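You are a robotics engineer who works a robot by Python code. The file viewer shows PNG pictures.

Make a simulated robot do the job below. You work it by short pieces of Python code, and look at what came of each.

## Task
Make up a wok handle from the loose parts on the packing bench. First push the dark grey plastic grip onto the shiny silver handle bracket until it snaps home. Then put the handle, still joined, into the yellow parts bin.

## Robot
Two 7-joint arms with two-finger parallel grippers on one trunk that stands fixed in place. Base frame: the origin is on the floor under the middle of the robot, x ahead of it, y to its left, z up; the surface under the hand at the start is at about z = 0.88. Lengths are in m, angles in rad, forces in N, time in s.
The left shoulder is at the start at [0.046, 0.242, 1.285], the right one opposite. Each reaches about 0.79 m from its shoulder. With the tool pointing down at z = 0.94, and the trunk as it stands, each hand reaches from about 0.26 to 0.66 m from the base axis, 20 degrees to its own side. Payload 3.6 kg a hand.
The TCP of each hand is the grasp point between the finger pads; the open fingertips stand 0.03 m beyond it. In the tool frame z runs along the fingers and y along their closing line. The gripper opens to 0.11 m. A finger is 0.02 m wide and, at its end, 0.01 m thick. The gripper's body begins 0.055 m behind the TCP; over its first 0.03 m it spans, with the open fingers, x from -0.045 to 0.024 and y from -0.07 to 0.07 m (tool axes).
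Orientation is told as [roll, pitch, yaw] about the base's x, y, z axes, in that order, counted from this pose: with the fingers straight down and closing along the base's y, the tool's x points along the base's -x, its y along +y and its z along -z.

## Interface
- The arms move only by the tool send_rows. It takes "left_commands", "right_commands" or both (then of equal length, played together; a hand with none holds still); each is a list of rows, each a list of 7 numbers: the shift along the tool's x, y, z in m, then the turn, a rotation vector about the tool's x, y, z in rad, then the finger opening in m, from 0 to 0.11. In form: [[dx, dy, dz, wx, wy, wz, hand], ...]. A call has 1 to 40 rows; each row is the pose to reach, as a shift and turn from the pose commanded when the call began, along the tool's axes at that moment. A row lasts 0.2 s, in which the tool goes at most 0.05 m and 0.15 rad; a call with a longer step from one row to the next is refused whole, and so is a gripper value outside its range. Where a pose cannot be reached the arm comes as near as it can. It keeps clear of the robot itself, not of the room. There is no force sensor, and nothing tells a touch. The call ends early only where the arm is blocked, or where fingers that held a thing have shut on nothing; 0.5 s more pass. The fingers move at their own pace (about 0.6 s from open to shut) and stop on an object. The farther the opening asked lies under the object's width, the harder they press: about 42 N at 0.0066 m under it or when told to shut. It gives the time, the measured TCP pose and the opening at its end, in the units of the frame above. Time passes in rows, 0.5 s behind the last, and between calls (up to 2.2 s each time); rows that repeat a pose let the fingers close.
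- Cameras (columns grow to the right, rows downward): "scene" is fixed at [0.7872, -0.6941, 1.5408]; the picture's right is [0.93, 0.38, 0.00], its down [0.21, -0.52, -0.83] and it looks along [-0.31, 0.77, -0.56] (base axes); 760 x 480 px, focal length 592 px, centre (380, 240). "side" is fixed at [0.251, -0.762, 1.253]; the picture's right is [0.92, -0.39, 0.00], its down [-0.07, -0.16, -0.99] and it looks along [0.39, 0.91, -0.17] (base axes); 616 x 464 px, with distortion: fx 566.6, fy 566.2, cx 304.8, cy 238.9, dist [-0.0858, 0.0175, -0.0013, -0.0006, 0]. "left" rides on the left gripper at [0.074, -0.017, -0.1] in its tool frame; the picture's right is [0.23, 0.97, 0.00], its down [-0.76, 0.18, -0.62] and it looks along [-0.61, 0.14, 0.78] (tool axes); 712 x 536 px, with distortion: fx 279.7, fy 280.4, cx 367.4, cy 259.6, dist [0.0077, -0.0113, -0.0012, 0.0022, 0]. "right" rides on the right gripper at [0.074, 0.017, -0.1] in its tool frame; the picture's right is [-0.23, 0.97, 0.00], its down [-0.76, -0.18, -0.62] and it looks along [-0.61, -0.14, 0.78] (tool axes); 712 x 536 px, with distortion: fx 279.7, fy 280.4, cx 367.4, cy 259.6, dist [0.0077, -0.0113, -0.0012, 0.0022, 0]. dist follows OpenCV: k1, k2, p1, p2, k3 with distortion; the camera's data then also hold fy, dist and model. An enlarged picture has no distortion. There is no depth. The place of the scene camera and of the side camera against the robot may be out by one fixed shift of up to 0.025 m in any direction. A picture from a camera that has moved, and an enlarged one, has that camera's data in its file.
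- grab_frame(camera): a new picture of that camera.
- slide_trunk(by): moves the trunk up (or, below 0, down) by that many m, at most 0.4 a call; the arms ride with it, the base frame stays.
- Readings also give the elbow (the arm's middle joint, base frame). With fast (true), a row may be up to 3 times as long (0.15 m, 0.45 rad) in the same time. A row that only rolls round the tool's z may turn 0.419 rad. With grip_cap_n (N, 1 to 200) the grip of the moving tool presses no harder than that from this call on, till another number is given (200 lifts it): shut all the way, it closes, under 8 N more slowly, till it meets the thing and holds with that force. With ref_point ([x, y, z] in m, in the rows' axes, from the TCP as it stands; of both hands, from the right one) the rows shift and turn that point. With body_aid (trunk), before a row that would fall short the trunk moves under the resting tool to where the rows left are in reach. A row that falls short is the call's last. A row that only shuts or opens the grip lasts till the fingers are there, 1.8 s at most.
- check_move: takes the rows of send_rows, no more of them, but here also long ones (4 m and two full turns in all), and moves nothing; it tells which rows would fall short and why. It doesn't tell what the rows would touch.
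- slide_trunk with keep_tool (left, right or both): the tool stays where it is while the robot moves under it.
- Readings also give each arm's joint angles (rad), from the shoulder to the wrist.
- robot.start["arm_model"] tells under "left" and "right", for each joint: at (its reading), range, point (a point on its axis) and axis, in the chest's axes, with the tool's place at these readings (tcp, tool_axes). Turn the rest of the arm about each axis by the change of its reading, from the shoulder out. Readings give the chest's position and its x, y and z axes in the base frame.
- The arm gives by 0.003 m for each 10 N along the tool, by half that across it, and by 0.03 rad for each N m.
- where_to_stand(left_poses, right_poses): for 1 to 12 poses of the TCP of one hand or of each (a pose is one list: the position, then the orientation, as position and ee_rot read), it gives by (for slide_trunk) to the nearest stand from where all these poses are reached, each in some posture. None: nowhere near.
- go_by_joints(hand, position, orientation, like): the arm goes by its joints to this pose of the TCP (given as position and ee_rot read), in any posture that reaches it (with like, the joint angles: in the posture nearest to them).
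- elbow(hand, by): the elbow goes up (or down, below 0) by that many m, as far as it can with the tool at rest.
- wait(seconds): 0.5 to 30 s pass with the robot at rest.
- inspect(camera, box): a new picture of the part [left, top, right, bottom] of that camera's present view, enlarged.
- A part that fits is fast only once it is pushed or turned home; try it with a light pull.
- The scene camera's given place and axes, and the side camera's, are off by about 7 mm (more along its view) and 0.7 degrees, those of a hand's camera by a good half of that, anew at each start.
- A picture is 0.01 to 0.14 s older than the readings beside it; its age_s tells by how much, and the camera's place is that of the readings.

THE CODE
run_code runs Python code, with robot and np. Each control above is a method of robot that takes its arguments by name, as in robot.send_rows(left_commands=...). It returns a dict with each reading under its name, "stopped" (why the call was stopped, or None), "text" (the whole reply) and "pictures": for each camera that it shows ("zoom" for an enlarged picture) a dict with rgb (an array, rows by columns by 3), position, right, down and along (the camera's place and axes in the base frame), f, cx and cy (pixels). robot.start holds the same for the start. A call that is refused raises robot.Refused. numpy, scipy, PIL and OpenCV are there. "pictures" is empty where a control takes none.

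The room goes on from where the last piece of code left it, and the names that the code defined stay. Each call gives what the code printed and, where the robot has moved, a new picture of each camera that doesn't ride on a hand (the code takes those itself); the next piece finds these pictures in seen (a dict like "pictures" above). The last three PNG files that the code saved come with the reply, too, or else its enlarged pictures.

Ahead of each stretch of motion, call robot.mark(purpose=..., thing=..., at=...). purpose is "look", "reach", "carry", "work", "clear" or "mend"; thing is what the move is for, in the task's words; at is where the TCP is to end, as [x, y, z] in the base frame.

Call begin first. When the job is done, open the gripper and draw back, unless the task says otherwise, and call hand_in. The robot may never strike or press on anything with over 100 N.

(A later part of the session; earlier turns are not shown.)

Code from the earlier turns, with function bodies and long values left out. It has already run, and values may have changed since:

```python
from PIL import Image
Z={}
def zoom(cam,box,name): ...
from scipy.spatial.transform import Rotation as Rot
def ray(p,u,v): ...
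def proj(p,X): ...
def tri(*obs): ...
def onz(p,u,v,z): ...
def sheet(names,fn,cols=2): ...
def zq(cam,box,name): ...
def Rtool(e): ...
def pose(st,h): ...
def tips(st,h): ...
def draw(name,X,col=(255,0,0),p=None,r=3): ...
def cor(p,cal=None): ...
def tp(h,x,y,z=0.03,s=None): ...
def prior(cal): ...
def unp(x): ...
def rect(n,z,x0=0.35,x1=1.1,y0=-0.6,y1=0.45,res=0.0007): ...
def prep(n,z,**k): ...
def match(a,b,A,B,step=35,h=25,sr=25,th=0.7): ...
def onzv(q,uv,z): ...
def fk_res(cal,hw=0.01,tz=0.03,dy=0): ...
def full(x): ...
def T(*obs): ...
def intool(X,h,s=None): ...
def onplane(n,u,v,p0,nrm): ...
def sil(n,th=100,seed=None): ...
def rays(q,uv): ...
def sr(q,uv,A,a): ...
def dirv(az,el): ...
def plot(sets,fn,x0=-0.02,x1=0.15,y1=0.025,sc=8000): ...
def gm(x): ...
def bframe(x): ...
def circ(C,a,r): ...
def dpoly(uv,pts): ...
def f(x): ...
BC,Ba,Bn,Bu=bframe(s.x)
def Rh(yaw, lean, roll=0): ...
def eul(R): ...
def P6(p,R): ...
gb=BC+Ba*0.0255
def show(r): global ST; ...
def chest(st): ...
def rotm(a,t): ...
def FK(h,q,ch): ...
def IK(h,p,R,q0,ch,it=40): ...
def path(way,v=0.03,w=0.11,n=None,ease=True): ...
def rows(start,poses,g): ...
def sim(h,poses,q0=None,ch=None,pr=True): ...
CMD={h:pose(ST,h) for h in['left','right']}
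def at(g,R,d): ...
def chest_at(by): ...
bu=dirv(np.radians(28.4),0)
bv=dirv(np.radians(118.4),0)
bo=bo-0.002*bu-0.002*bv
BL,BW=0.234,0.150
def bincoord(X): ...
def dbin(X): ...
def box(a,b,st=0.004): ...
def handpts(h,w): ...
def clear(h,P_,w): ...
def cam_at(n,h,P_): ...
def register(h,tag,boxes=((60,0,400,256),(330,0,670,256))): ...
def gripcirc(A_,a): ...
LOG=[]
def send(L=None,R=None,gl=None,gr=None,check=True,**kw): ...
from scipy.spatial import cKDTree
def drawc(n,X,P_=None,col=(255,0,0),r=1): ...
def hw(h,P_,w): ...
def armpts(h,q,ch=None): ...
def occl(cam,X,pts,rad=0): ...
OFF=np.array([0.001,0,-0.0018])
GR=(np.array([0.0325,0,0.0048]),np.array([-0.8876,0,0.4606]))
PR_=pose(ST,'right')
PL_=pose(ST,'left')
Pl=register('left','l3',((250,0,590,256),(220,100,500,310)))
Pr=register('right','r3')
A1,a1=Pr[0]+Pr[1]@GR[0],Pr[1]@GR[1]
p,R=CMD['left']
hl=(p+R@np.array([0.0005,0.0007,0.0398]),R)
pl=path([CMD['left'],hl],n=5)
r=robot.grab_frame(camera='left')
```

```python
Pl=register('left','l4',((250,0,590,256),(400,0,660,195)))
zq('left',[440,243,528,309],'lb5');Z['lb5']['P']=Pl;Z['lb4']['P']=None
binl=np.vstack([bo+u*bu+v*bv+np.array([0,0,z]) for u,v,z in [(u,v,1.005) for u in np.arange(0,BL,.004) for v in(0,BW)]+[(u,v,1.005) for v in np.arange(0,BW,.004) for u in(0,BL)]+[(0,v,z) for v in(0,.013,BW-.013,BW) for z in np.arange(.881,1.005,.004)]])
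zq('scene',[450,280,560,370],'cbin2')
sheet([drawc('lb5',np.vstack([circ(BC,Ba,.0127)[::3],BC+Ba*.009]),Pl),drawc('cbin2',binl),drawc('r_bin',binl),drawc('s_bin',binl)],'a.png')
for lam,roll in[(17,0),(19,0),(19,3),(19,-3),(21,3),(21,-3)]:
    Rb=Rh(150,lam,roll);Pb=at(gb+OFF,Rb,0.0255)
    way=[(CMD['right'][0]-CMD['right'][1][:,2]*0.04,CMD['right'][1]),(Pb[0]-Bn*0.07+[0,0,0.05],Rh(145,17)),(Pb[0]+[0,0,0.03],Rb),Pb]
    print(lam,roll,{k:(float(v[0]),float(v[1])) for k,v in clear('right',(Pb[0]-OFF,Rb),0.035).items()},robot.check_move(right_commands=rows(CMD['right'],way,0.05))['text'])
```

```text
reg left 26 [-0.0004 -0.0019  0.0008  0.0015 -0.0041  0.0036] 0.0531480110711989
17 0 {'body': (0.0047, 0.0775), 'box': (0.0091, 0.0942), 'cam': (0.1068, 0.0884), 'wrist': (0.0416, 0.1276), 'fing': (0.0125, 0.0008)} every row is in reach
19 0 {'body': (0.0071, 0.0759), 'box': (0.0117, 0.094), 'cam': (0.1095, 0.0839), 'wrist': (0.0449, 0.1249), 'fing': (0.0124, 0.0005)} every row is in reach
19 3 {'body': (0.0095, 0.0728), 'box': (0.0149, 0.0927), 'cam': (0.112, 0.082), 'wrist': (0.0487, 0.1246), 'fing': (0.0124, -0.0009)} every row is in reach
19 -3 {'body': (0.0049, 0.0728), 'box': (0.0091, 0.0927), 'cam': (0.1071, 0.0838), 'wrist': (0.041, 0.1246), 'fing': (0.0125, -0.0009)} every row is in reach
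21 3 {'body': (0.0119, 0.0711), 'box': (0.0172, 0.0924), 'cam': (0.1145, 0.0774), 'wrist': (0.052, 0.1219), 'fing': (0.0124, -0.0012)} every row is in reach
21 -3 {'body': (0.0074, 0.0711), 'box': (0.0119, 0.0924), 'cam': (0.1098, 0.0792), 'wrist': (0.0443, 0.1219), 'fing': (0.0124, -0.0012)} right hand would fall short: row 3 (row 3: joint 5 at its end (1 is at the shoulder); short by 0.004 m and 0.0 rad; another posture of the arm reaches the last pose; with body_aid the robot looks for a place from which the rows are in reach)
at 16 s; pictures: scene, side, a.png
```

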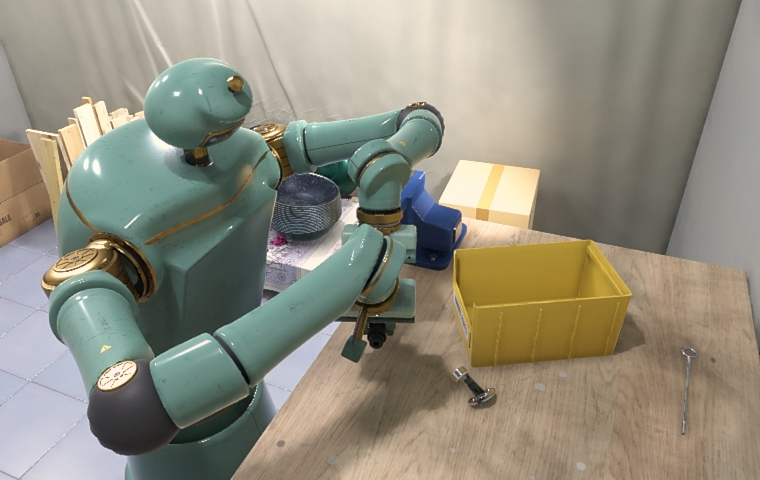

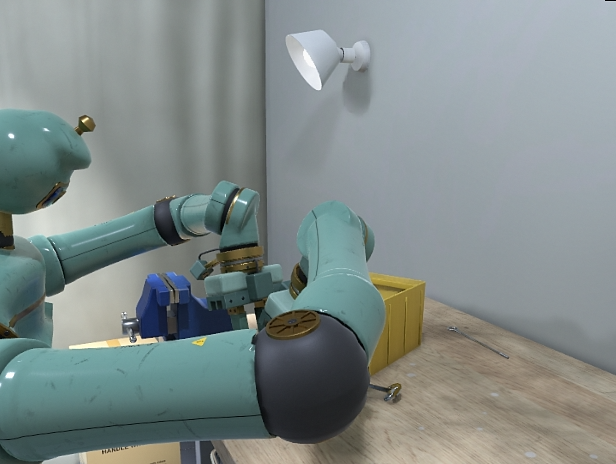

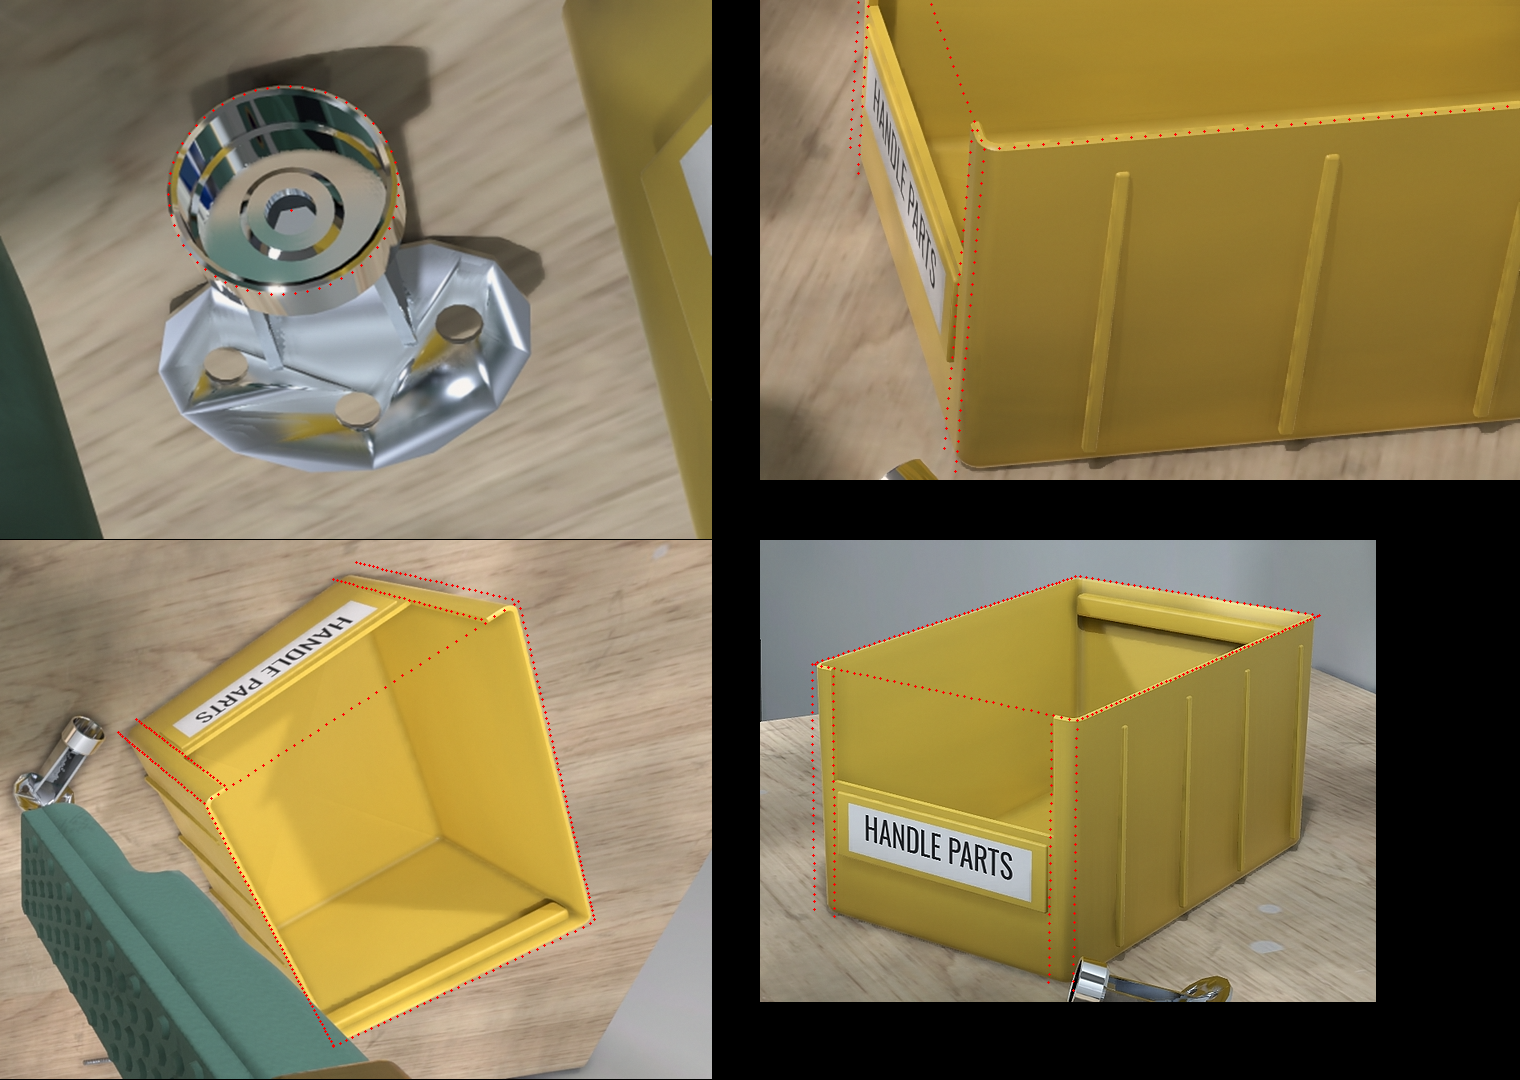

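```python
GL=(Pl[1].T@(A1-Pl[0]),Pl[1].T@a1);print(GL)
Rb=Rh(150,20,1.5);Pb=at(BC+Ba*0.025+OFF,Rb,0.026);pre=(Pb[0]+[0,0,0.026],Rb)
p,R=CMD['right']
way=[CMD['right'],(p-R[:,2]*0.035,R),(Pb[0]-Bn*0.065+[-0.01,0,0.055],Rh(143,20,1.5)),(Pb[0]-Bn*0.02+[0,0,0.034],Rb),pre]
pr=path(way,v=0.018,w=0.11);n=len(pr);g=np.interp(np.arange(n),[6,10],[0.055,0.034])
gp=A1+np.linspace(0,.128,40)[:,None]*a1
brk=np.vstack([circ(BC,Ba,.0127),circ(BC+Ba*.012,Ba,.0127)]+[BC+Ba*s+Bn*k+Bu*u for s,k,u in[(.05,-.023,.007),(.05,.023,.007),(.06,0,.019),(.058,.016,.016),(.058,-.016,.016)]])
for P_,w in zip(pr,g):
    X=hw('right',(P_[0]-OFF,P_[1]),w);kd=cKDTree(X)
    print(P_[0],'bin %.3f grip %.3f left %.3f brk %.3f'%(dbin(X),kd.query(gp)[0].min()-.015,kd.query(hw('left',Pl,.028))[0].min(),kd.query(brk)[0].min()))
    assert dbin(X)>0.007 and kd.query(gp)[0].min()>.022 and kd.query(brk)[0].min()>0.004
sim('right',pr)
robot.mark(purpose='reach',thing='shiny silver handle bracket',at=[float(x) for x in Pb[0]])
send(R=[CMD['right']]+pr,gr=[0.055]+list(g))
r=robot.grab_frame(camera='right');Image.fromarray(r['pictures']['right']['rgb']).save('a.png')
```

```text
(array([-0.0908, -0.0015,  0.0439]), array([ 0.9658,  0.01  , -0.259 ]))
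[ 0.5018 -0.0916  0.978 ] bin 0.091 grip 0.012 left 0.034 brk 0.094
[ 0.5026 -0.0959  0.9893] bin 0.097 grip 0.012 left 0.041 brk 0.099
[ 0.5056 -0.1026  1.0034] bin 0.100 grip 0.017 left 0.051 brk 0.106
[ 0.5117 -0.1097  1.0046] bin 0.098 grip 0.014 left 0.058 brk 0.103
[ 0.5247 -0.1171  1.0006] bin 0.091 grip 0.005 left 0.066 brk 0.094
Traceback (most recent call last):
  File "code28", line 12, in <module>
    assert dbin(X)>0.007 and kd.query(gp)[0].min()>.022 and kd.query(brk)[0].min()>0.004
           ^^^^^^^^^^^^^^^^^^^^^^^^^^^^^^^^^^^^^^^^^^^^^^^^^^^^^^^^^^^^^^^^^^^^^^^^^^^^^
AssertionError
at 16 s; pictures: none, as the robot has not moved
```

```python
way=[CMD['right'],(p-R[:,2]*0.047,R),(Pb[0]-Bn*0.065+[-0.01,0,0.058],Rh(143,20,1.5)),(Pb[0]-Bn*0.02+[0,0,0.034],Rb),pre]
pr=path(way,v=0.018,w=0.11);n=len(pr);g=np.interp(np.arange(n),[6,10],[0.055,0.034])
for P_,w in zip(pr,g):
    X=hw('right',(P_[0]-OFF,P_[1]),w);kd=cKDTree(X)
    print(P_[0],'bin %.3f grip %.3f left %.3f brk %.3f'%(dbin(X),kd.query(gp)[0].min()-.015,kd.query(hw('left',Pl,.028))[0].min(),kd.query(brk)[0].min()))
    assert dbin(X)>0.007 and kd.query(gp)[0].min()>.022 and kd.query(brk)[0].min()>0.004
sim('right',pr)
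robot.mark(purpose='reach',thing='shiny silver handle bracket',at=[float(x) for x in Pb[0]])
send(R=[CMD['right']]+pr,gr=[0.055]+list(g))
r=robot.grab_frame(camera='right');Image.fromarray(r['pictures']['right']['rgb']).save('a.png')
```

```text
[ 0.5018 -0.0916  0.978 ] bin 0.091 grip 0.012 left 0.034 brk 0.094
[ 0.5023 -0.0957  0.9889] bin 0.097 grip 0.012 left 0.041 brk 0.099
[ 0.5044 -0.1023  1.005 ] bin 0.101 grip 0.017 left 0.050 brk 0.108
[ 0.5085 -0.1096  1.0158] bin 0.102 grip 0.024 left 0.058 brk 0.113
[ 0.5159 -0.1159  1.0143] bin 0.099 grip 0.019 left 0.065 brk 0.109
[ 0.5301 -0.1222  1.0086] bin 0.090 grip 0.012 left 0.074 brk 0.097
[ 0.5484 -0.1282  1.0002] bin 0.079 grip 0.008 left 0.083 brk 0.083
[ 0.5686 -0.1332  0.9904] bin 0.072 grip 0.018 left 0.093 brk 0.070
[ 0.588  -0.1368  0.9802] bin 0.067 grip 0.037 left 0.105 brk 0.060
[ 0.6043 -0.1385  0.9711] bin 0.059 grip 0.056 left 0.115 brk 0.052
[ 0.6165 -0.1341  0.9631] bin 0.051 grip 0.068 left 0.121 brk 0.043
[ 0.6274 -0.1198  0.9551] bin 0.038 grip 0.077 left 0.118 brk 0.028
[ 0.6372 -0.1032  0.9475] bin 0.025 grip 0.086 left 0.115 brk 0.018
[ 0.6443 -0.0918  0.942 ] bin 0.017 grip 0.093 left 0.116 brk 0.013
[ 0.6482 -0.0847  0.9389] bin 0.012 grip 0.098 left 0.117 brk 0.014
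[ 0.6495 -0.0823  0.9379] bin 0.011 grip 0.100 left 0.117 brk 0.014
right [ 1.98  0.05 -1.46  0.53  2.75 -2.39 -1.16] err 0.0001 elbow [ 0.438 -0.227  1.076] 1.076
clock: 20.0
left_position: [0.4767, -0.0189, 0.9758]
left_ee_rot: [-0.003, -0.263, -1.222]
left_grip_width: 0.0278
left_joint angles: [2.101, 0.312, -1.436, 1.827, 2.293, -1.756, 0.867]
left_elbow: [0.4255, 0.31, 1.1145]
right_position: [0.6487, -0.0826, 0.9391]
right_ee_rot: [-0.027, -0.352, 2.627]
right_grip_width: 0.0336
right_joint angles: [1.979, 0.063, -1.456, 0.567, 2.752, -2.386, -1.14]
right_elbow: [0.4374, -0.2325, 1.0776]
right joints allow a turn about the tool's z of: [4.189, -2.269]
trunk travel left (down, up): [-0.159, 0.604]
chest position: [0.1083, 0.0003, 1.0464]
chest axes: [[0.9535, 0.0, -0.3013], [0.0, 1.0, -0.0001], [0.3013, 0.0001, 0.9535]]
left read-cmd [-0.      0.0005  0.0014] [-0.0021  0.0023 -0.001 ]
right read-cmd [-0.0008 -0.0003  0.0012] [ 0.0008  0.0031 -0.0002]
at 20 s; pictures: scene, side, a.png
```

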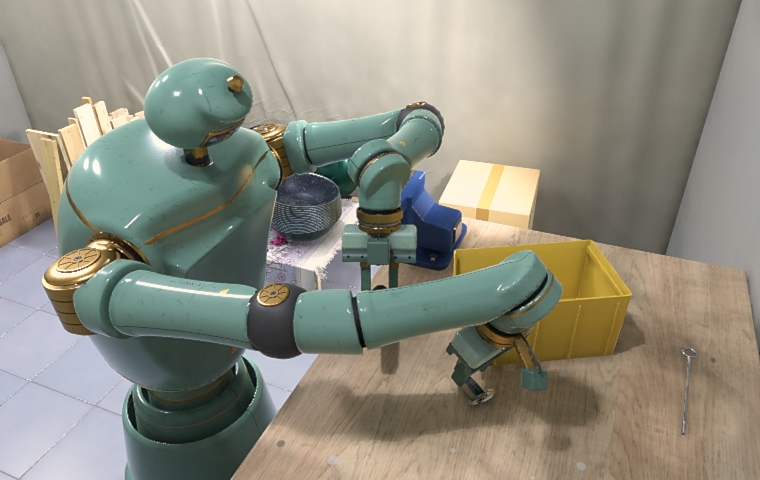

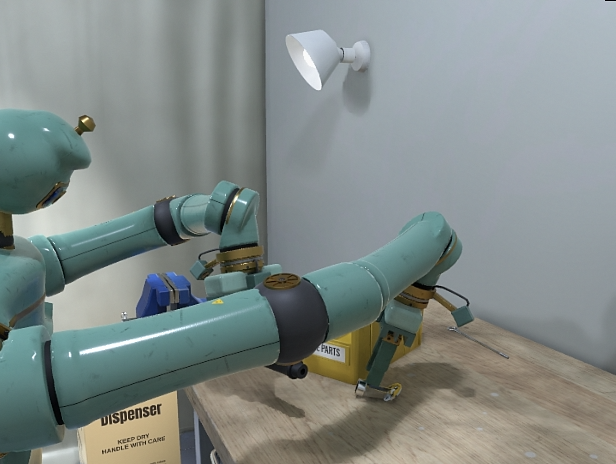

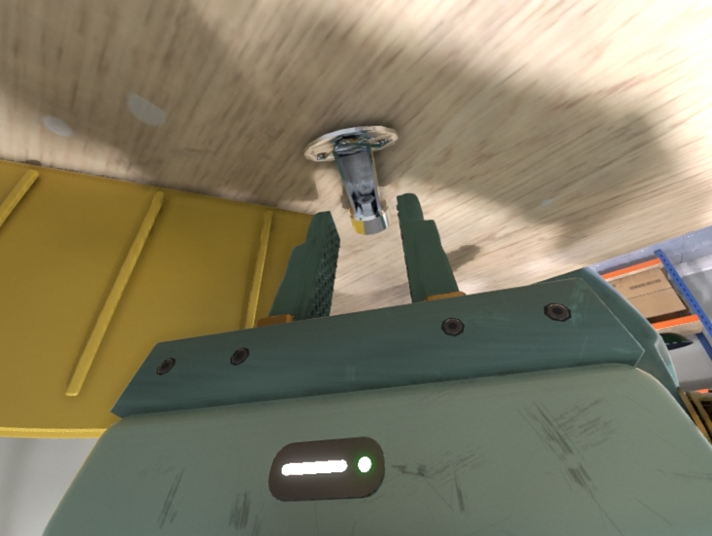

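```python
Pr=register('right','r5',((30,0,330,200),(330,0,670,256),(200,0,500,200)));Pl=register('left','l5',((250,0,590,256),(400,0,660,195)))
def fingl(P_,w): return np.array([P_[0]+P_[1]@[x,s*w/2,z] for s in(-1,1) for x,z in[(x,.0307) for x in np.linspace(-.01,.01,12)]+[(x,z) for x in(-.01,.01) for z in np.linspace(0,.03,15)]])
zq('side',[340,355,420,415],'sb6');zq('right',[270,110,450,245],'rb6');zq('side',[255,345,325,397],'sg6');zq('left',[270,150,480,305],'lg6')
Pbm=(Pb[0]-OFF,Pb[1])
A1,a1=Pl[0]+Pl[1]@GL[0],Pl[1]@GL[1]
sheet([drawc('sb6',np.vstack([fingl(Pr,.0336),fingl(Pbm,.017)])),drawc('rb6',np.vstack([fingl(Pbm,.017),circ(BC,Ba,.0127)[::3],circ(BC+Ba*.0115,Ba,.0127)[::3]]),Pr),drawc('sg6',gripcirc(A1,a1)),drawc('lg6',gripcirc(A1,a1),Pl)],'a.png')
print(Pbm[0]-Pr[0],Rot.from_matrix(Pbm[1]@Pr[1].T).as_rotvec(),clear('right',Pbm,0.03))
```

```text
reg right 50 [-0.0015 -0.0006  0.0013  0.0018  0.0011 -0.002 ] 0.0514408153734075
reg left 34 [-0.0004 -0.0017  0.0009 -0.0002 -0.005   0.0039] 0.06690777295326189
[ 0.0013  0.0009 -0.0267] [-0.0026 -0.0042  0.0022] {'body': (np.float64(0.0093), np.float64(0.0741)), 'box': (np.float64(0.0142), np.float64(0.0938)), 'cam': (np.float64(0.1118), np.float64(0.0813)), 'wrist': (np.float64(0.0485), np.float64(0.1241)), 'fing': (np.float64(0.0135), np.float64(0.0004))}
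at 20 s; pictures: a.png
```

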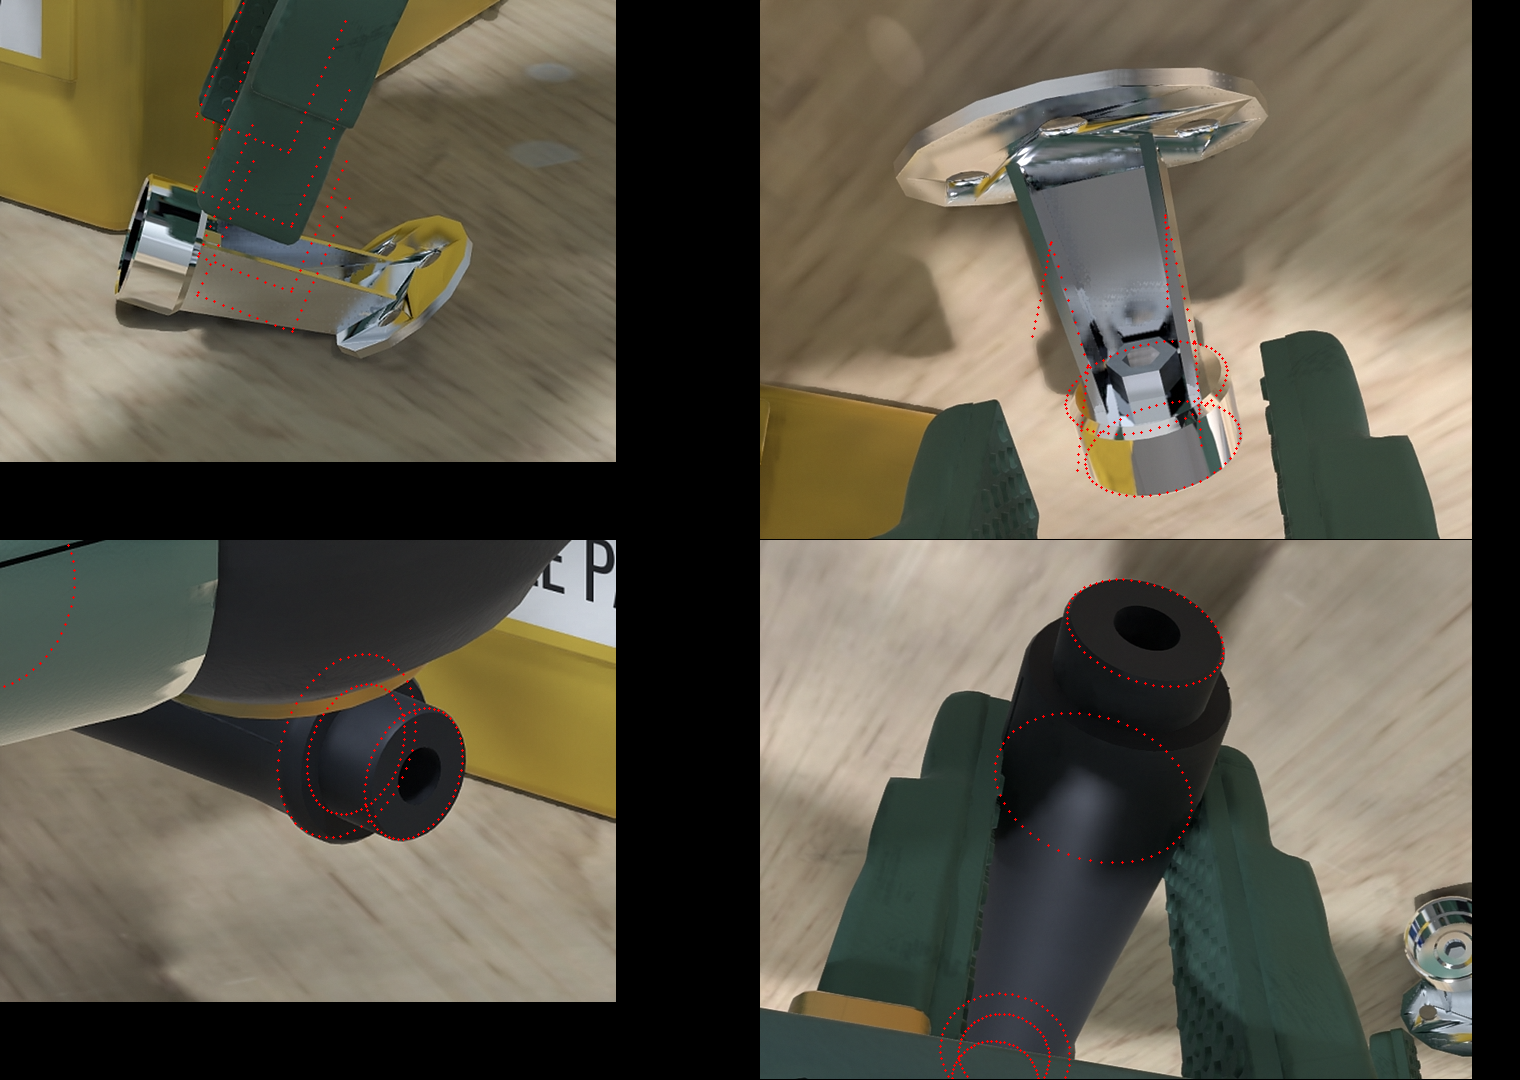

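```python
d=Pbm[0]-Pr[0]+dirv(np.radians(-30),0)*0.0008+[0,0,0.001]
tgt=(CMD['right'][0]+d,CMD['right'][1])
pr=path([CMD['right'],tgt],n=5)
robot.mark(purpose='reach',thing='shiny silver handle bracket',at=[float(x) for x in tgt[0]])
send(R=pr+[tgt],gr=[0.034]*5+[0.0])
Pr=register('right','r7',((30,0,330,200),(330,0,670,256),(200,0,500,200)))
zq('side',[340,355,420,415],'sb7');zq('right',[280,130,460,265],'rb7');zq('left',[440,243,528,309],'lb7');zq('scene',[435,350,525,410],'cb7')
def cupc(C,a):return np.vstack([circ(C,a,.0127)[::3],circ(C+a*.0108,a,.0127)[::3]])
sheet([drawc('sb7',cupc(BC,Ba)),drawc('rb7',cupc(BC,Ba),Pr),drawc('lb7',cupc(BC,Ba),Pl),drawc('cb7',cupc(BC,Ba))],'a.png')
```

```text
clock: 21.7
left_position: [0.4768, -0.019, 0.9757]
left_ee_rot: [-0.003, -0.263, -1.222]
left_grip_width: 0.0278
left_joint angles: [2.101, 0.312, -1.436, 1.827, 2.293, -1.756, 0.867]
left_elbow: [0.4255, 0.31, 1.1145]
right_position: [0.6497, -0.0819, 0.9131]
right_ee_rot: [-0.027, -0.352, 2.625]
right_grip_width: 0.0171
right_joint angles: [1.932, 0.066, -1.443, 0.579, 2.674, -2.325, -1.189]
right_elbow: [0.4401, -0.2335, 1.0606]
right joints allow a turn about the tool's z of: [4.189, -2.094]
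trunk travel left (down, up): [-0.159, 0.604]
chest position: [0.1084, 0.0002, 1.0464]
chest axes: [[0.9535, 0.0, -0.3014], [0.0, 1.0, 0.0], [0.3014, 0.0, 0.9535]]
left read-cmd [0.0001 0.0004 0.0013] [-0.0021  0.0023 -0.001 ]
right read-cmd [-0.0018 -0.0001  0.0009] [ 0.0008  0.0031 -0.0022]
reg right 13 [-0.0005 -0.0002  0.0021 -0.0008 -0.0002 -0.0015] 0.030915322381364074
at 22 s; pictures: scene, side, a.png
```

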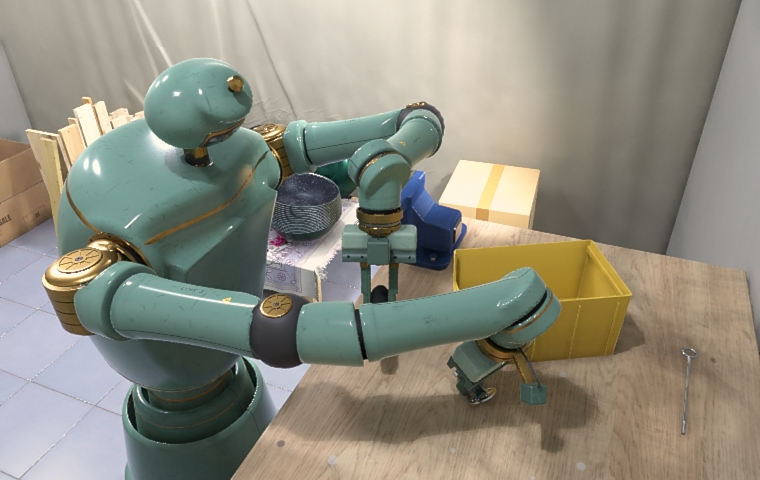

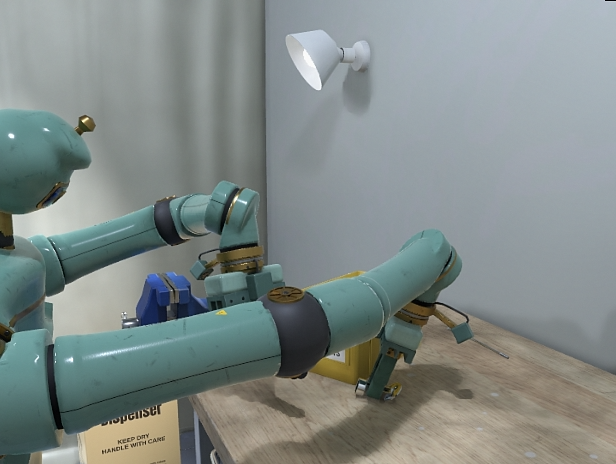

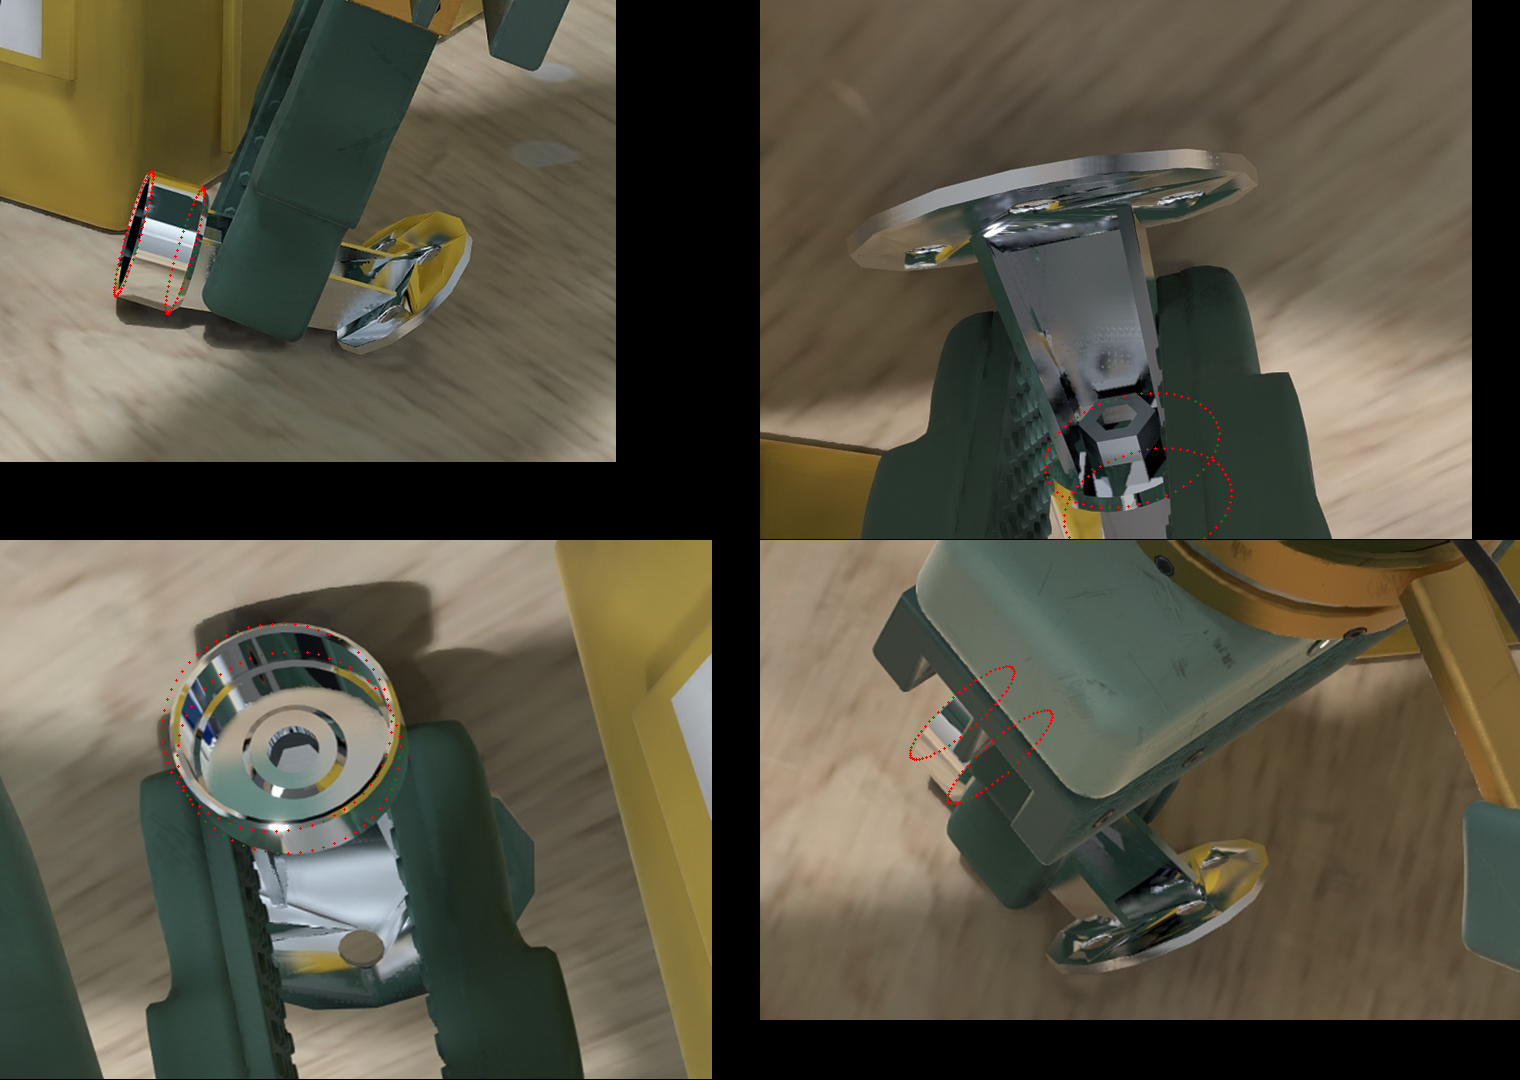

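```python
BR=(Pr[1].T@(BC-Pr[0]),Pr[1].T@Ba);print(BR)
BR=(BR[0]*[1,0,1],BR[1]*[1,0,1]/np.linalg.norm(BR[1]*[1,0,1]))
def frame(a,zhint):
    z=zhint-a*(a@zhint);z/=np.linalg.norm(z);return np.stack([a,np.cross(z,a),z],1)
def place(part,X,a,roll=0):
    zh=rotm(a,np.radians(roll))@np.array([0,0,-1.])
    R=frame(a,zh)@frame(part[1]/np.linalg.norm(part[1]),np.array([0,0,1.])).T;return X-R@part[0],R
print('now',occl('sb',A1,*armpts('right',ST['right_joint angles'])))
res=[]
import itertools
for x,y,z,thd,pit,ro in itertools.product([0.53,0.56,0.59],[-0.09,-0.12,-0.15],[0.93],[115,130,145],[0,-8],[0,10]):
    J=np.array([x,y,z]);ax=dirv(np.radians(thd),np.radians(pit))
    PL=place(GL,J+ax*0.008,ax);PRr=place(BR,J,-ax,ro)
    ql,el=IK('left',*PL,ST['left_joint angles'],chest(ST),100);qr,er=IK('right',*PRr,ST['right_joint angles'],chest(ST),100)
    HL,HR=hw('left',PL,.028),hw('right',PRr,.017);H=np.vstack([HL,HR])
    res.append([x,y,z,thd,pit,ro,el+er,ql[1],ql[3],occl('sb',J,*armpts('right',qr)),occl('sb',J+ax*0.04,*armpts('right',qr)),occl('sb',J,H),occl('cb',J,*armpts('right',qr)),occl('cb',J,H),dbin(H[::5])])
res=np.array(res);np.set_printoptions(precision=3,linewidth=200)
print(res[(res[:,6]<0.001)&(res[:,9]>0.005)&(res[:,14]>0.02)]);np.set_printoptions(precision=4)
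```

```text
(array([-0.0249,  0.0005,  0.0289]), array([ 0.9985,  0.0021, -0.0548]))
now -0.006773563861673236
[[  0.53   -0.09    0.93  115.     -8.      0.      0.      0.477   2.006   0.022   0.014   0.002   0.085   0.007   0.049]
 [  0.53   -0.09    0.93  130.     -8.      0.      0.      0.41    2.096   0.012   0.005   0.005   0.081   0.      0.056]
 [  0.53   -0.12    0.93  115.     -8.      0.      0.      0.382   1.945   0.015   0.008   0.002   0.085   0.007   0.062]
 [  0.53   -0.15    0.93  115.     -8.      0.      0.      0.286   1.875   0.008   0.      0.001   0.085   0.006   0.079]
 [  0.56   -0.09    0.93  115.     -8.      0.      0.      0.457   1.892   0.024   0.017   0.002   0.087   0.005   0.022]
 [  0.56   -0.09    0.93  130.     -8.      0.      0.      0.406   1.992   0.013   0.007   0.006   0.083   0.      0.033]
 [  0.56   -0.12    0.93  115.     -8.      0.      0.      0.364   1.831   0.018   0.01    0.002   0.086   0.005   0.037]
 [  0.56   -0.12    0.93  130.     -8.      0.      0.      0.309   1.923   0.008   0.001   0.006   0.083   0.001   0.052]
 [  0.56   -0.15    0.93  115.     -8.      0.      0.      0.272   1.762   0.014   0.004   0.001   0.085   0.004   0.057]
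 [  0.59   -0.12    0.93  115.      0.      0.      0.      0.255   1.583   0.008  -0.007   0.002   0.066   0.002   0.039]
 [  0.59   -0.12    0.93  115.     -8.      0.      0.      0.338   1.709   0.026   0.014   0.002   0.087   0.004   0.026]
 [  0.59   -0.12    0.93  130.      0.      0.      0.      0.222   1.673   0.005  -0.01    0.008   0.063   0.      0.048]
 [  0.59   -0.12    0.93  130.     -8.      0.      0.      0.298   1.813   0.017   0.005   0.007   0.084   0.001   0.039]
 [  0.59   -0.12    0.93  145.     -8.      0.      0.      0.197   1.838   0.009  -0.002   0.012   0.081   0.      0.034]
 [  0.59   -0.15    0.93  115.      0.      0.      0.      0.163   1.503   0.008  -0.009   0.002   0.064   0.001   0.029]
 [  0.59   -0.15    0.93  115.     -8.      0.      0.      0.247   1.639   0.023   0.01    0.002   0.086   0.002   0.033]
 [  0.59   -0.15    0.93  130.      0.      0.      0.      0.128   1.587   0.006  -0.012   0.008   0.062   0.001   0.059]
 [  0.59   -0.15    0.93  130.     -8.      0.      0.      0.204   1.734   0.015   0.001   0.007   0.083   0.      0.065]
 [  0.59   -0.15    0.93  145.     -8.      0.      0.      0.101   1.748   0.008  -0.006   0.013   0.08    0.001   0.062]]
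at 22 s; pictures: none, as the robot has not moved
```

```python
J=np.array([0.56,-0.11,0.94]);ax=dirv(np.radians(125),np.radians(-10))
PL=place(GL,J+ax*0.008,ax);PRr=place(BR,J,-ax,-4)
def tocmd(h,Pm,Pnow):
    c=CMD[h];return c[0]+Pm[0]-Pnow[0],Pm[1]@Pnow[1].T@c[1]
wayR=[Pr,(Pr[0]-Bn*0.008+[0,0,0.018],Pr[1]),(np.array([0.612,-0.118,0.96]),Rh(140,9,0)),PRr]
pr=path(wayR,v=0.014,w=0.08);n=len(pr);pl=path([Pl,PL],n=n)
for a,b in zip(pl,pr):
    HL,HR=hw('left',a,.028),hw('right',b,.017)
    tip=a[0]+a[1]@GL[0];cup=b[0]+b[1]@BR[0]
    gap=cKDTree(HL).query(HR)[0].min()
    print('bin %.3f %.3f hands %.3f parts %.3f'%(dbin(HL),dbin(HR),gap,np.linalg.norm(tip-cup)),b[1].T@(tip-cup))
    assert min(dbin(HL),dbin(HR))>0.007 and gap>0.02
sim('left',pl);qr=sim('right',pr);print(occl('sb',J,*armpts('right',qr)))
pl=[tocmd('left',a,Pl) for a in pl];pr=[tocmd('right',a,Pr) for a in pr]
robot.mark(purpose='carry',thing='shiny silver handle bracket',at=[float(x) for x in pr[-1][0]])
send(L=pl,R=pr,gl=0.0,gr=0.0)
```

```text
bin 0.071 0.010 hands 0.124 parts 0.134 [-0.0874  0.0956 -0.0322]
bin 0.069 0.012 hands 0.120 parts 0.124 [-0.0816  0.0905 -0.0235]
bin 0.067 0.015 hands 0.115 parts 0.110 [-0.0716  0.0823 -0.0157]
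bin 0.065 0.020 hands 0.109 parts 0.094 [-0.0597  0.071  -0.012 ]
bin 0.064 0.024 hands 0.103 parts 0.076 [-0.0488  0.0573 -0.0089]
bin 0.063 0.027 hands 0.095 parts 0.060 [-0.039   0.0454 -0.0071]
bin 0.062 0.029 hands 0.087 parts 0.047 [-0.0297  0.0365 -0.0053]
bin 0.061 0.032 hands 0.080 parts 0.035 [-0.0221  0.0271 -0.0032]
bin 0.060 0.035 hands 0.074 parts 0.024 [-0.016   0.0174 -0.0013]
bin 0.059 0.038 hands 0.068 parts 0.014 [-0.0113  0.008   0.    ]
bin 0.059 0.040 hands 0.065 parts 0.009 [-0.0088  0.002   0.0004]
bin 0.059 0.040 hands 0.063 parts 0.008 [-0.008  -0.      0.0004]
left [ 1.99  0.38 -1.46  1.94  1.93 -1.57  1.11] err 0.0001 elbow [0.425 0.332 1.079] 1.079
right [ 2.22  0.41 -1.7   1.49  2.55 -2.14 -0.37] err 0.0001 elbow [ 0.408 -0.338  1.139] 1.064
0.028029050878721977
clock: 24.4
left_position: [0.4974, -0.0199, 0.9381]
left_ee_rot: [-0.007, -0.439, -0.953]
left_grip_width: 0.0278
left_joint angles: [1.993, 0.387, -1.466, 1.955, 1.932, -1.559, 1.107]
left_elbow: [0.4254, 0.3312, 1.077]
right_position: [0.5749, -0.1262, 0.9716]
right_ee_rot: [0.074, 0.12, 2.176]
right_grip_width: 0.0171
right_joint angles: [2.215, 0.403, -1.688, 1.482, 2.553, -2.157, -0.363]
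right_elbow: [0.4113, -0.3382, 1.1361]
left joints allow a turn about the tool's z of: [4.363, -2.967]
right joints allow a turn about the tool's z of: [3.84, -3.142]
trunk travel left (down, up): [-0.159, 0.604]
chest position: [0.1083, 0.0002, 1.0464]
chest axes: [[0.9535, 0.0, -0.3013], [0.0, 1.0, 0.0], [0.3013, 0.0, 0.9535]]
left read-cmd [-0.0011 -0.0005  0.0004] [-0.005  -0.0027 -0.0023]
right read-cmd [-0.0012 -0.0002  0.0029] [-0.0008  0.0046 -0.0066]
at 24 s; pictures: scene, side
```

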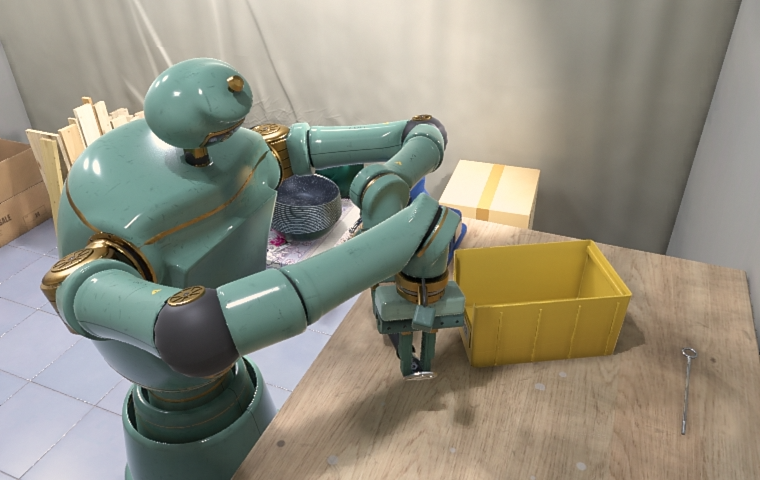

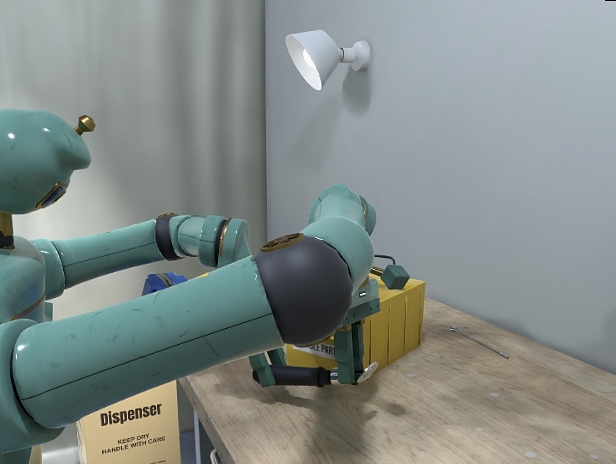

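```python
Pr=register('right','r8',((30,0,330,200),(330,0,670,256),(200,0,500,200)));Pl=register('left','l8',((250,0,590,256),(400,0,660,195),(400,150,660,345)))
A1,a1=Pl[0]+Pl[1]@GL[0],Pl[1]@GL[1];C1,c1=Pr[0]+Pr[1]@BR[0],Pr[1]@BR[1]
zq('side',[296,350,366,402],'sj8');zq('right',[310,210,450,315],'rj8');zq('scene',[375,330,455,385],'cj8');zq('side',[245,325,385,430],'sk8')
X=np.vstack([gripcirc(A1,a1),cupc(C1,c1)])
sheet([drawc('sj8',X),drawc('rj8',X,Pr),drawc('cj8',X),drawc('sk8',X)],'a.png');sheet(['sj8','rj8','cj8','sk8'],'b.png')
print(Pr[1].T@(A1-C1),Pr[1].T@a1,BR[1])
```

```text
reg right 109 [-0.0005  0.0003 -0.0002  0.0033  0.0009 -0.0006] 0.05375986301453528
reg left 16 [-0.0003 -0.001   0.0006  0.0069 -0.0027  0.0073] 0.057803222283513145
[-0.0083  0.0014  0.0019] [-0.9984  0.0032  0.0565] [ 0.9985  0.     -0.0548]
at 24 s; pictures: a.png, b.png
```

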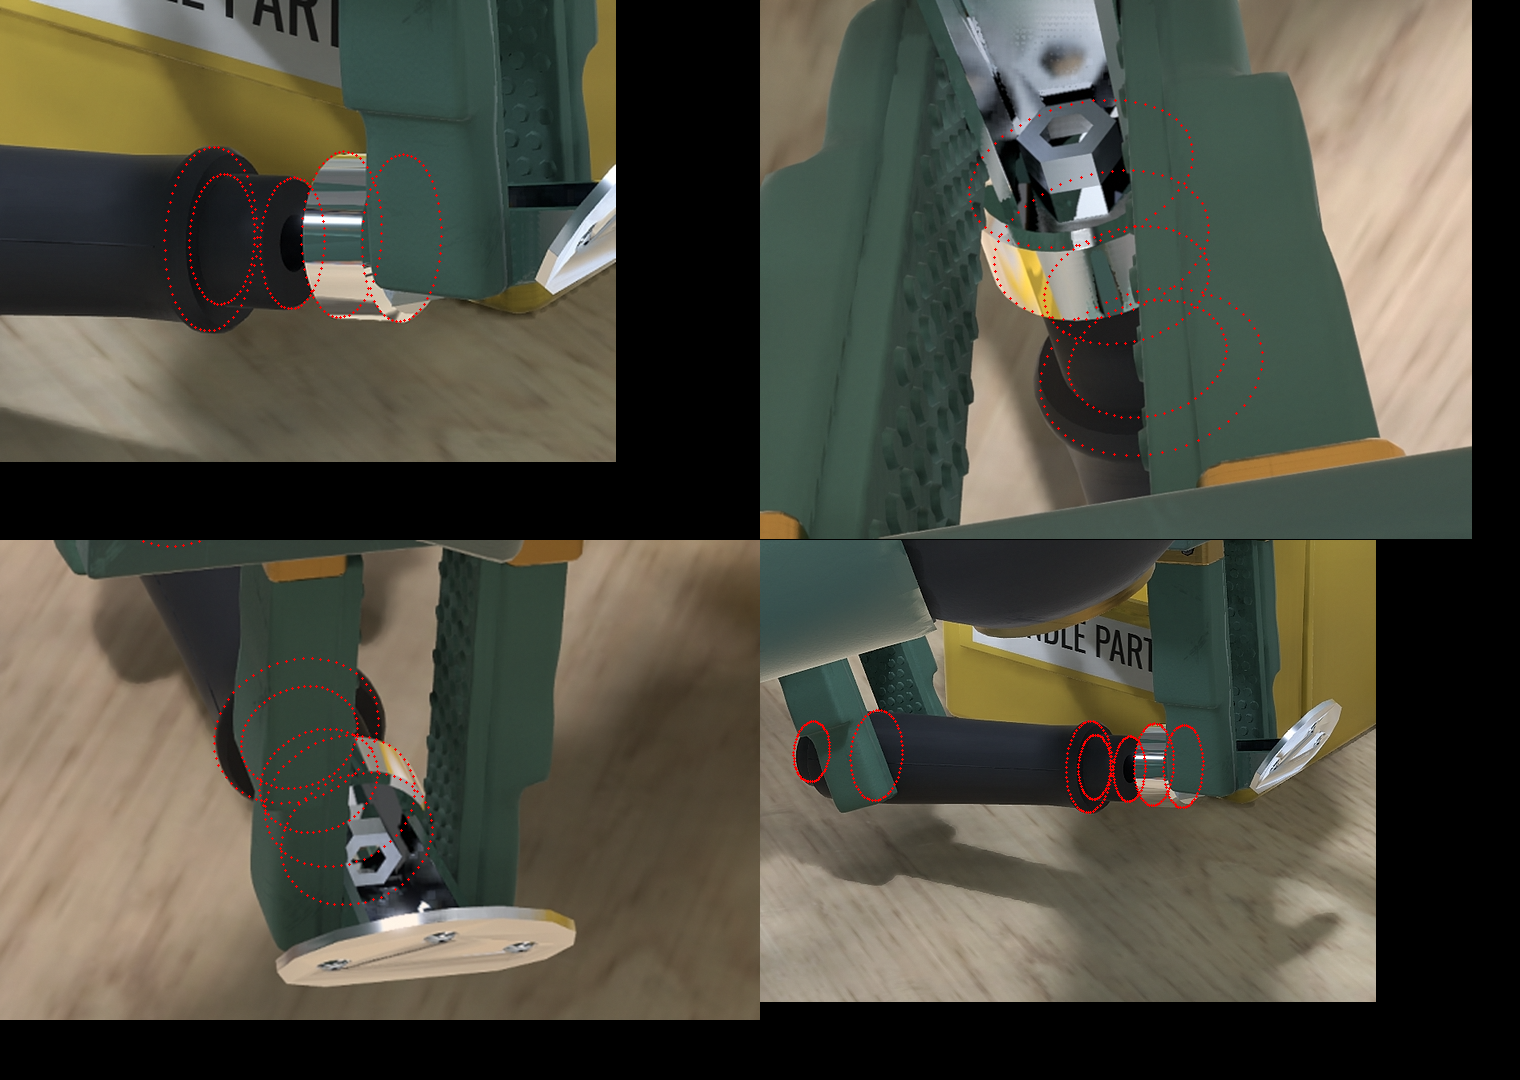

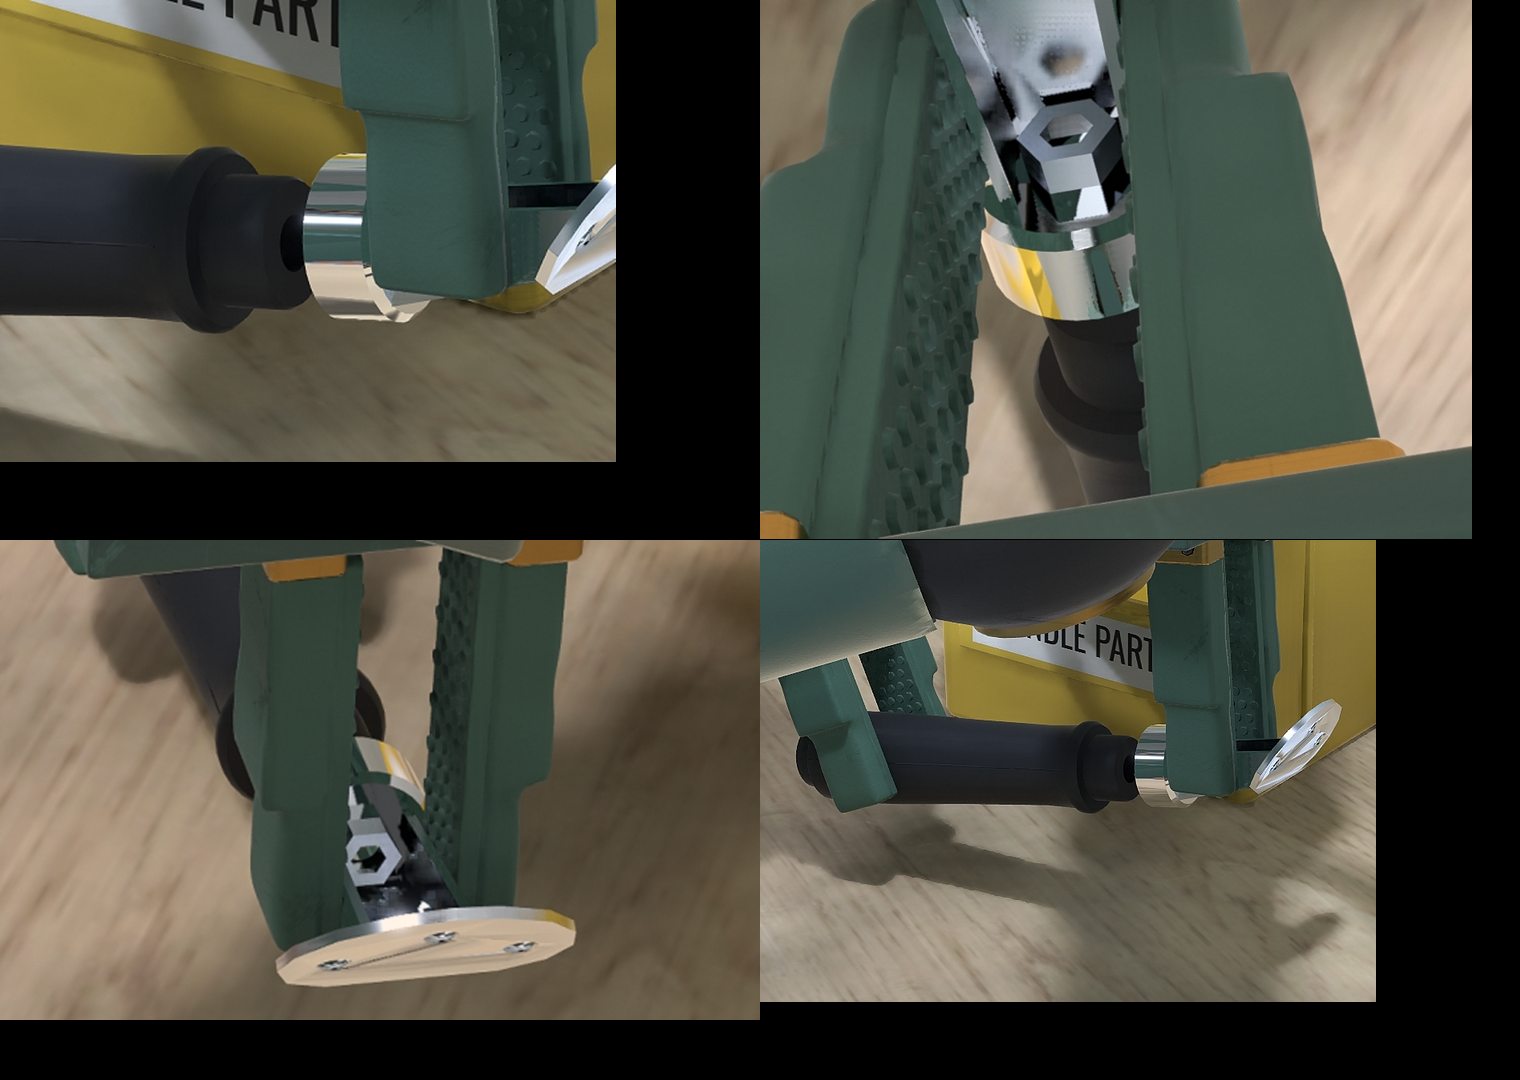

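```python
corr=-Pr[1]@np.array([0,0.0011,0.0014]);push=c1.copy()
L0=(CMD['left'][0]+corr+push*0.0084,CMD['left'][1])   # spigot tip level with the mouth
def Ld(d): return (L0[0]+push*d,L0[1])
pl=[(CMD['left'][0]+corr*0.6+push*0.0015,L0[1])]+[Ld(d) for d in[-0.0045,-0.002,0.0,0.002,0.0035]]
robot.mark(purpose='work',thing='dark grey plastic grip',at=[float(x) for x in Ld(0.011)[0]])
send(L=pl,gl=0.0)
def look(tag):
    zq('side',[296,350,366,402],'sj'+tag);zq('right',[310,210,450,315],'rj'+tag);zq('left',[270,150,480,305],'lg'+tag);zq('side',[245,325,385,430],'sk'+tag)
    sheet(['sj'+tag,'rj'+tag,drawc('lg'+tag,gripcirc(*GL),(np.zeros(3),np.eye(3))),'sk'+tag],'a.png')
    a,b=pose(ST,'left'),pose(ST,'right');print('tip-mouth',b[1].T@(a[0]+a[1]@GL[0]-b[0])-BR[0],b[1].T@a[1]@GL[1])
a,b=pose(LOG[-2][1],'left'),pose(LOG[-2][1],'right');print('before',b[1].T@(a[0]+a[1]@GL[0]-b[0])-BR[0],b[1].T@a[1]@GL[1])
look('9')
```

```text
clock: 26.1
left_position: [0.5046, -0.0285, 0.9416]
left_ee_rot: [-0.007, -0.436, -0.955]
left_grip_width: 0.0278
left_joint angles: [1.998, 0.354, -1.464, 1.904, 1.941, -1.562, 1.089]
left_elbow: [0.4262, 0.3239, 1.0818]
right_position: [0.5747, -0.1262, 0.9718]
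right_ee_rot: [0.074, 0.12, 2.177]
right_grip_width: 0.0171
right_joint angles: [2.217, 0.403, -1.688, 1.482, 2.555, -2.157, -0.365]
right_elbow: [0.4113, -0.3382, 1.1361]
left joints allow a turn about the tool's z of: [4.538, -2.967]
trunk travel left (down, up): [-0.159, 0.604]
chest position: [0.1084, 0.0002, 1.0464]
chest axes: [[0.9535, 0.0, -0.3013], [0.0, 1.0, 0.0], [0.3013, 0.0, 0.9535]]
left read-cmd [-0.0015 -0.0003  0.0005] [-0.0026 -0.0009 -0.0043]
right read-cmd [-0.0014 -0.0002  0.0031] [-0.0008  0.0046 -0.0056]
before [-0.0097  0.0015  0.002 ] [-0.9984 -0.0037  0.0569]
tip-mouth [0.0019 0.0006 0.0003] [-0.9985 -0.0064  0.0537]
at 26 s; pictures: scene, side, a.png
```

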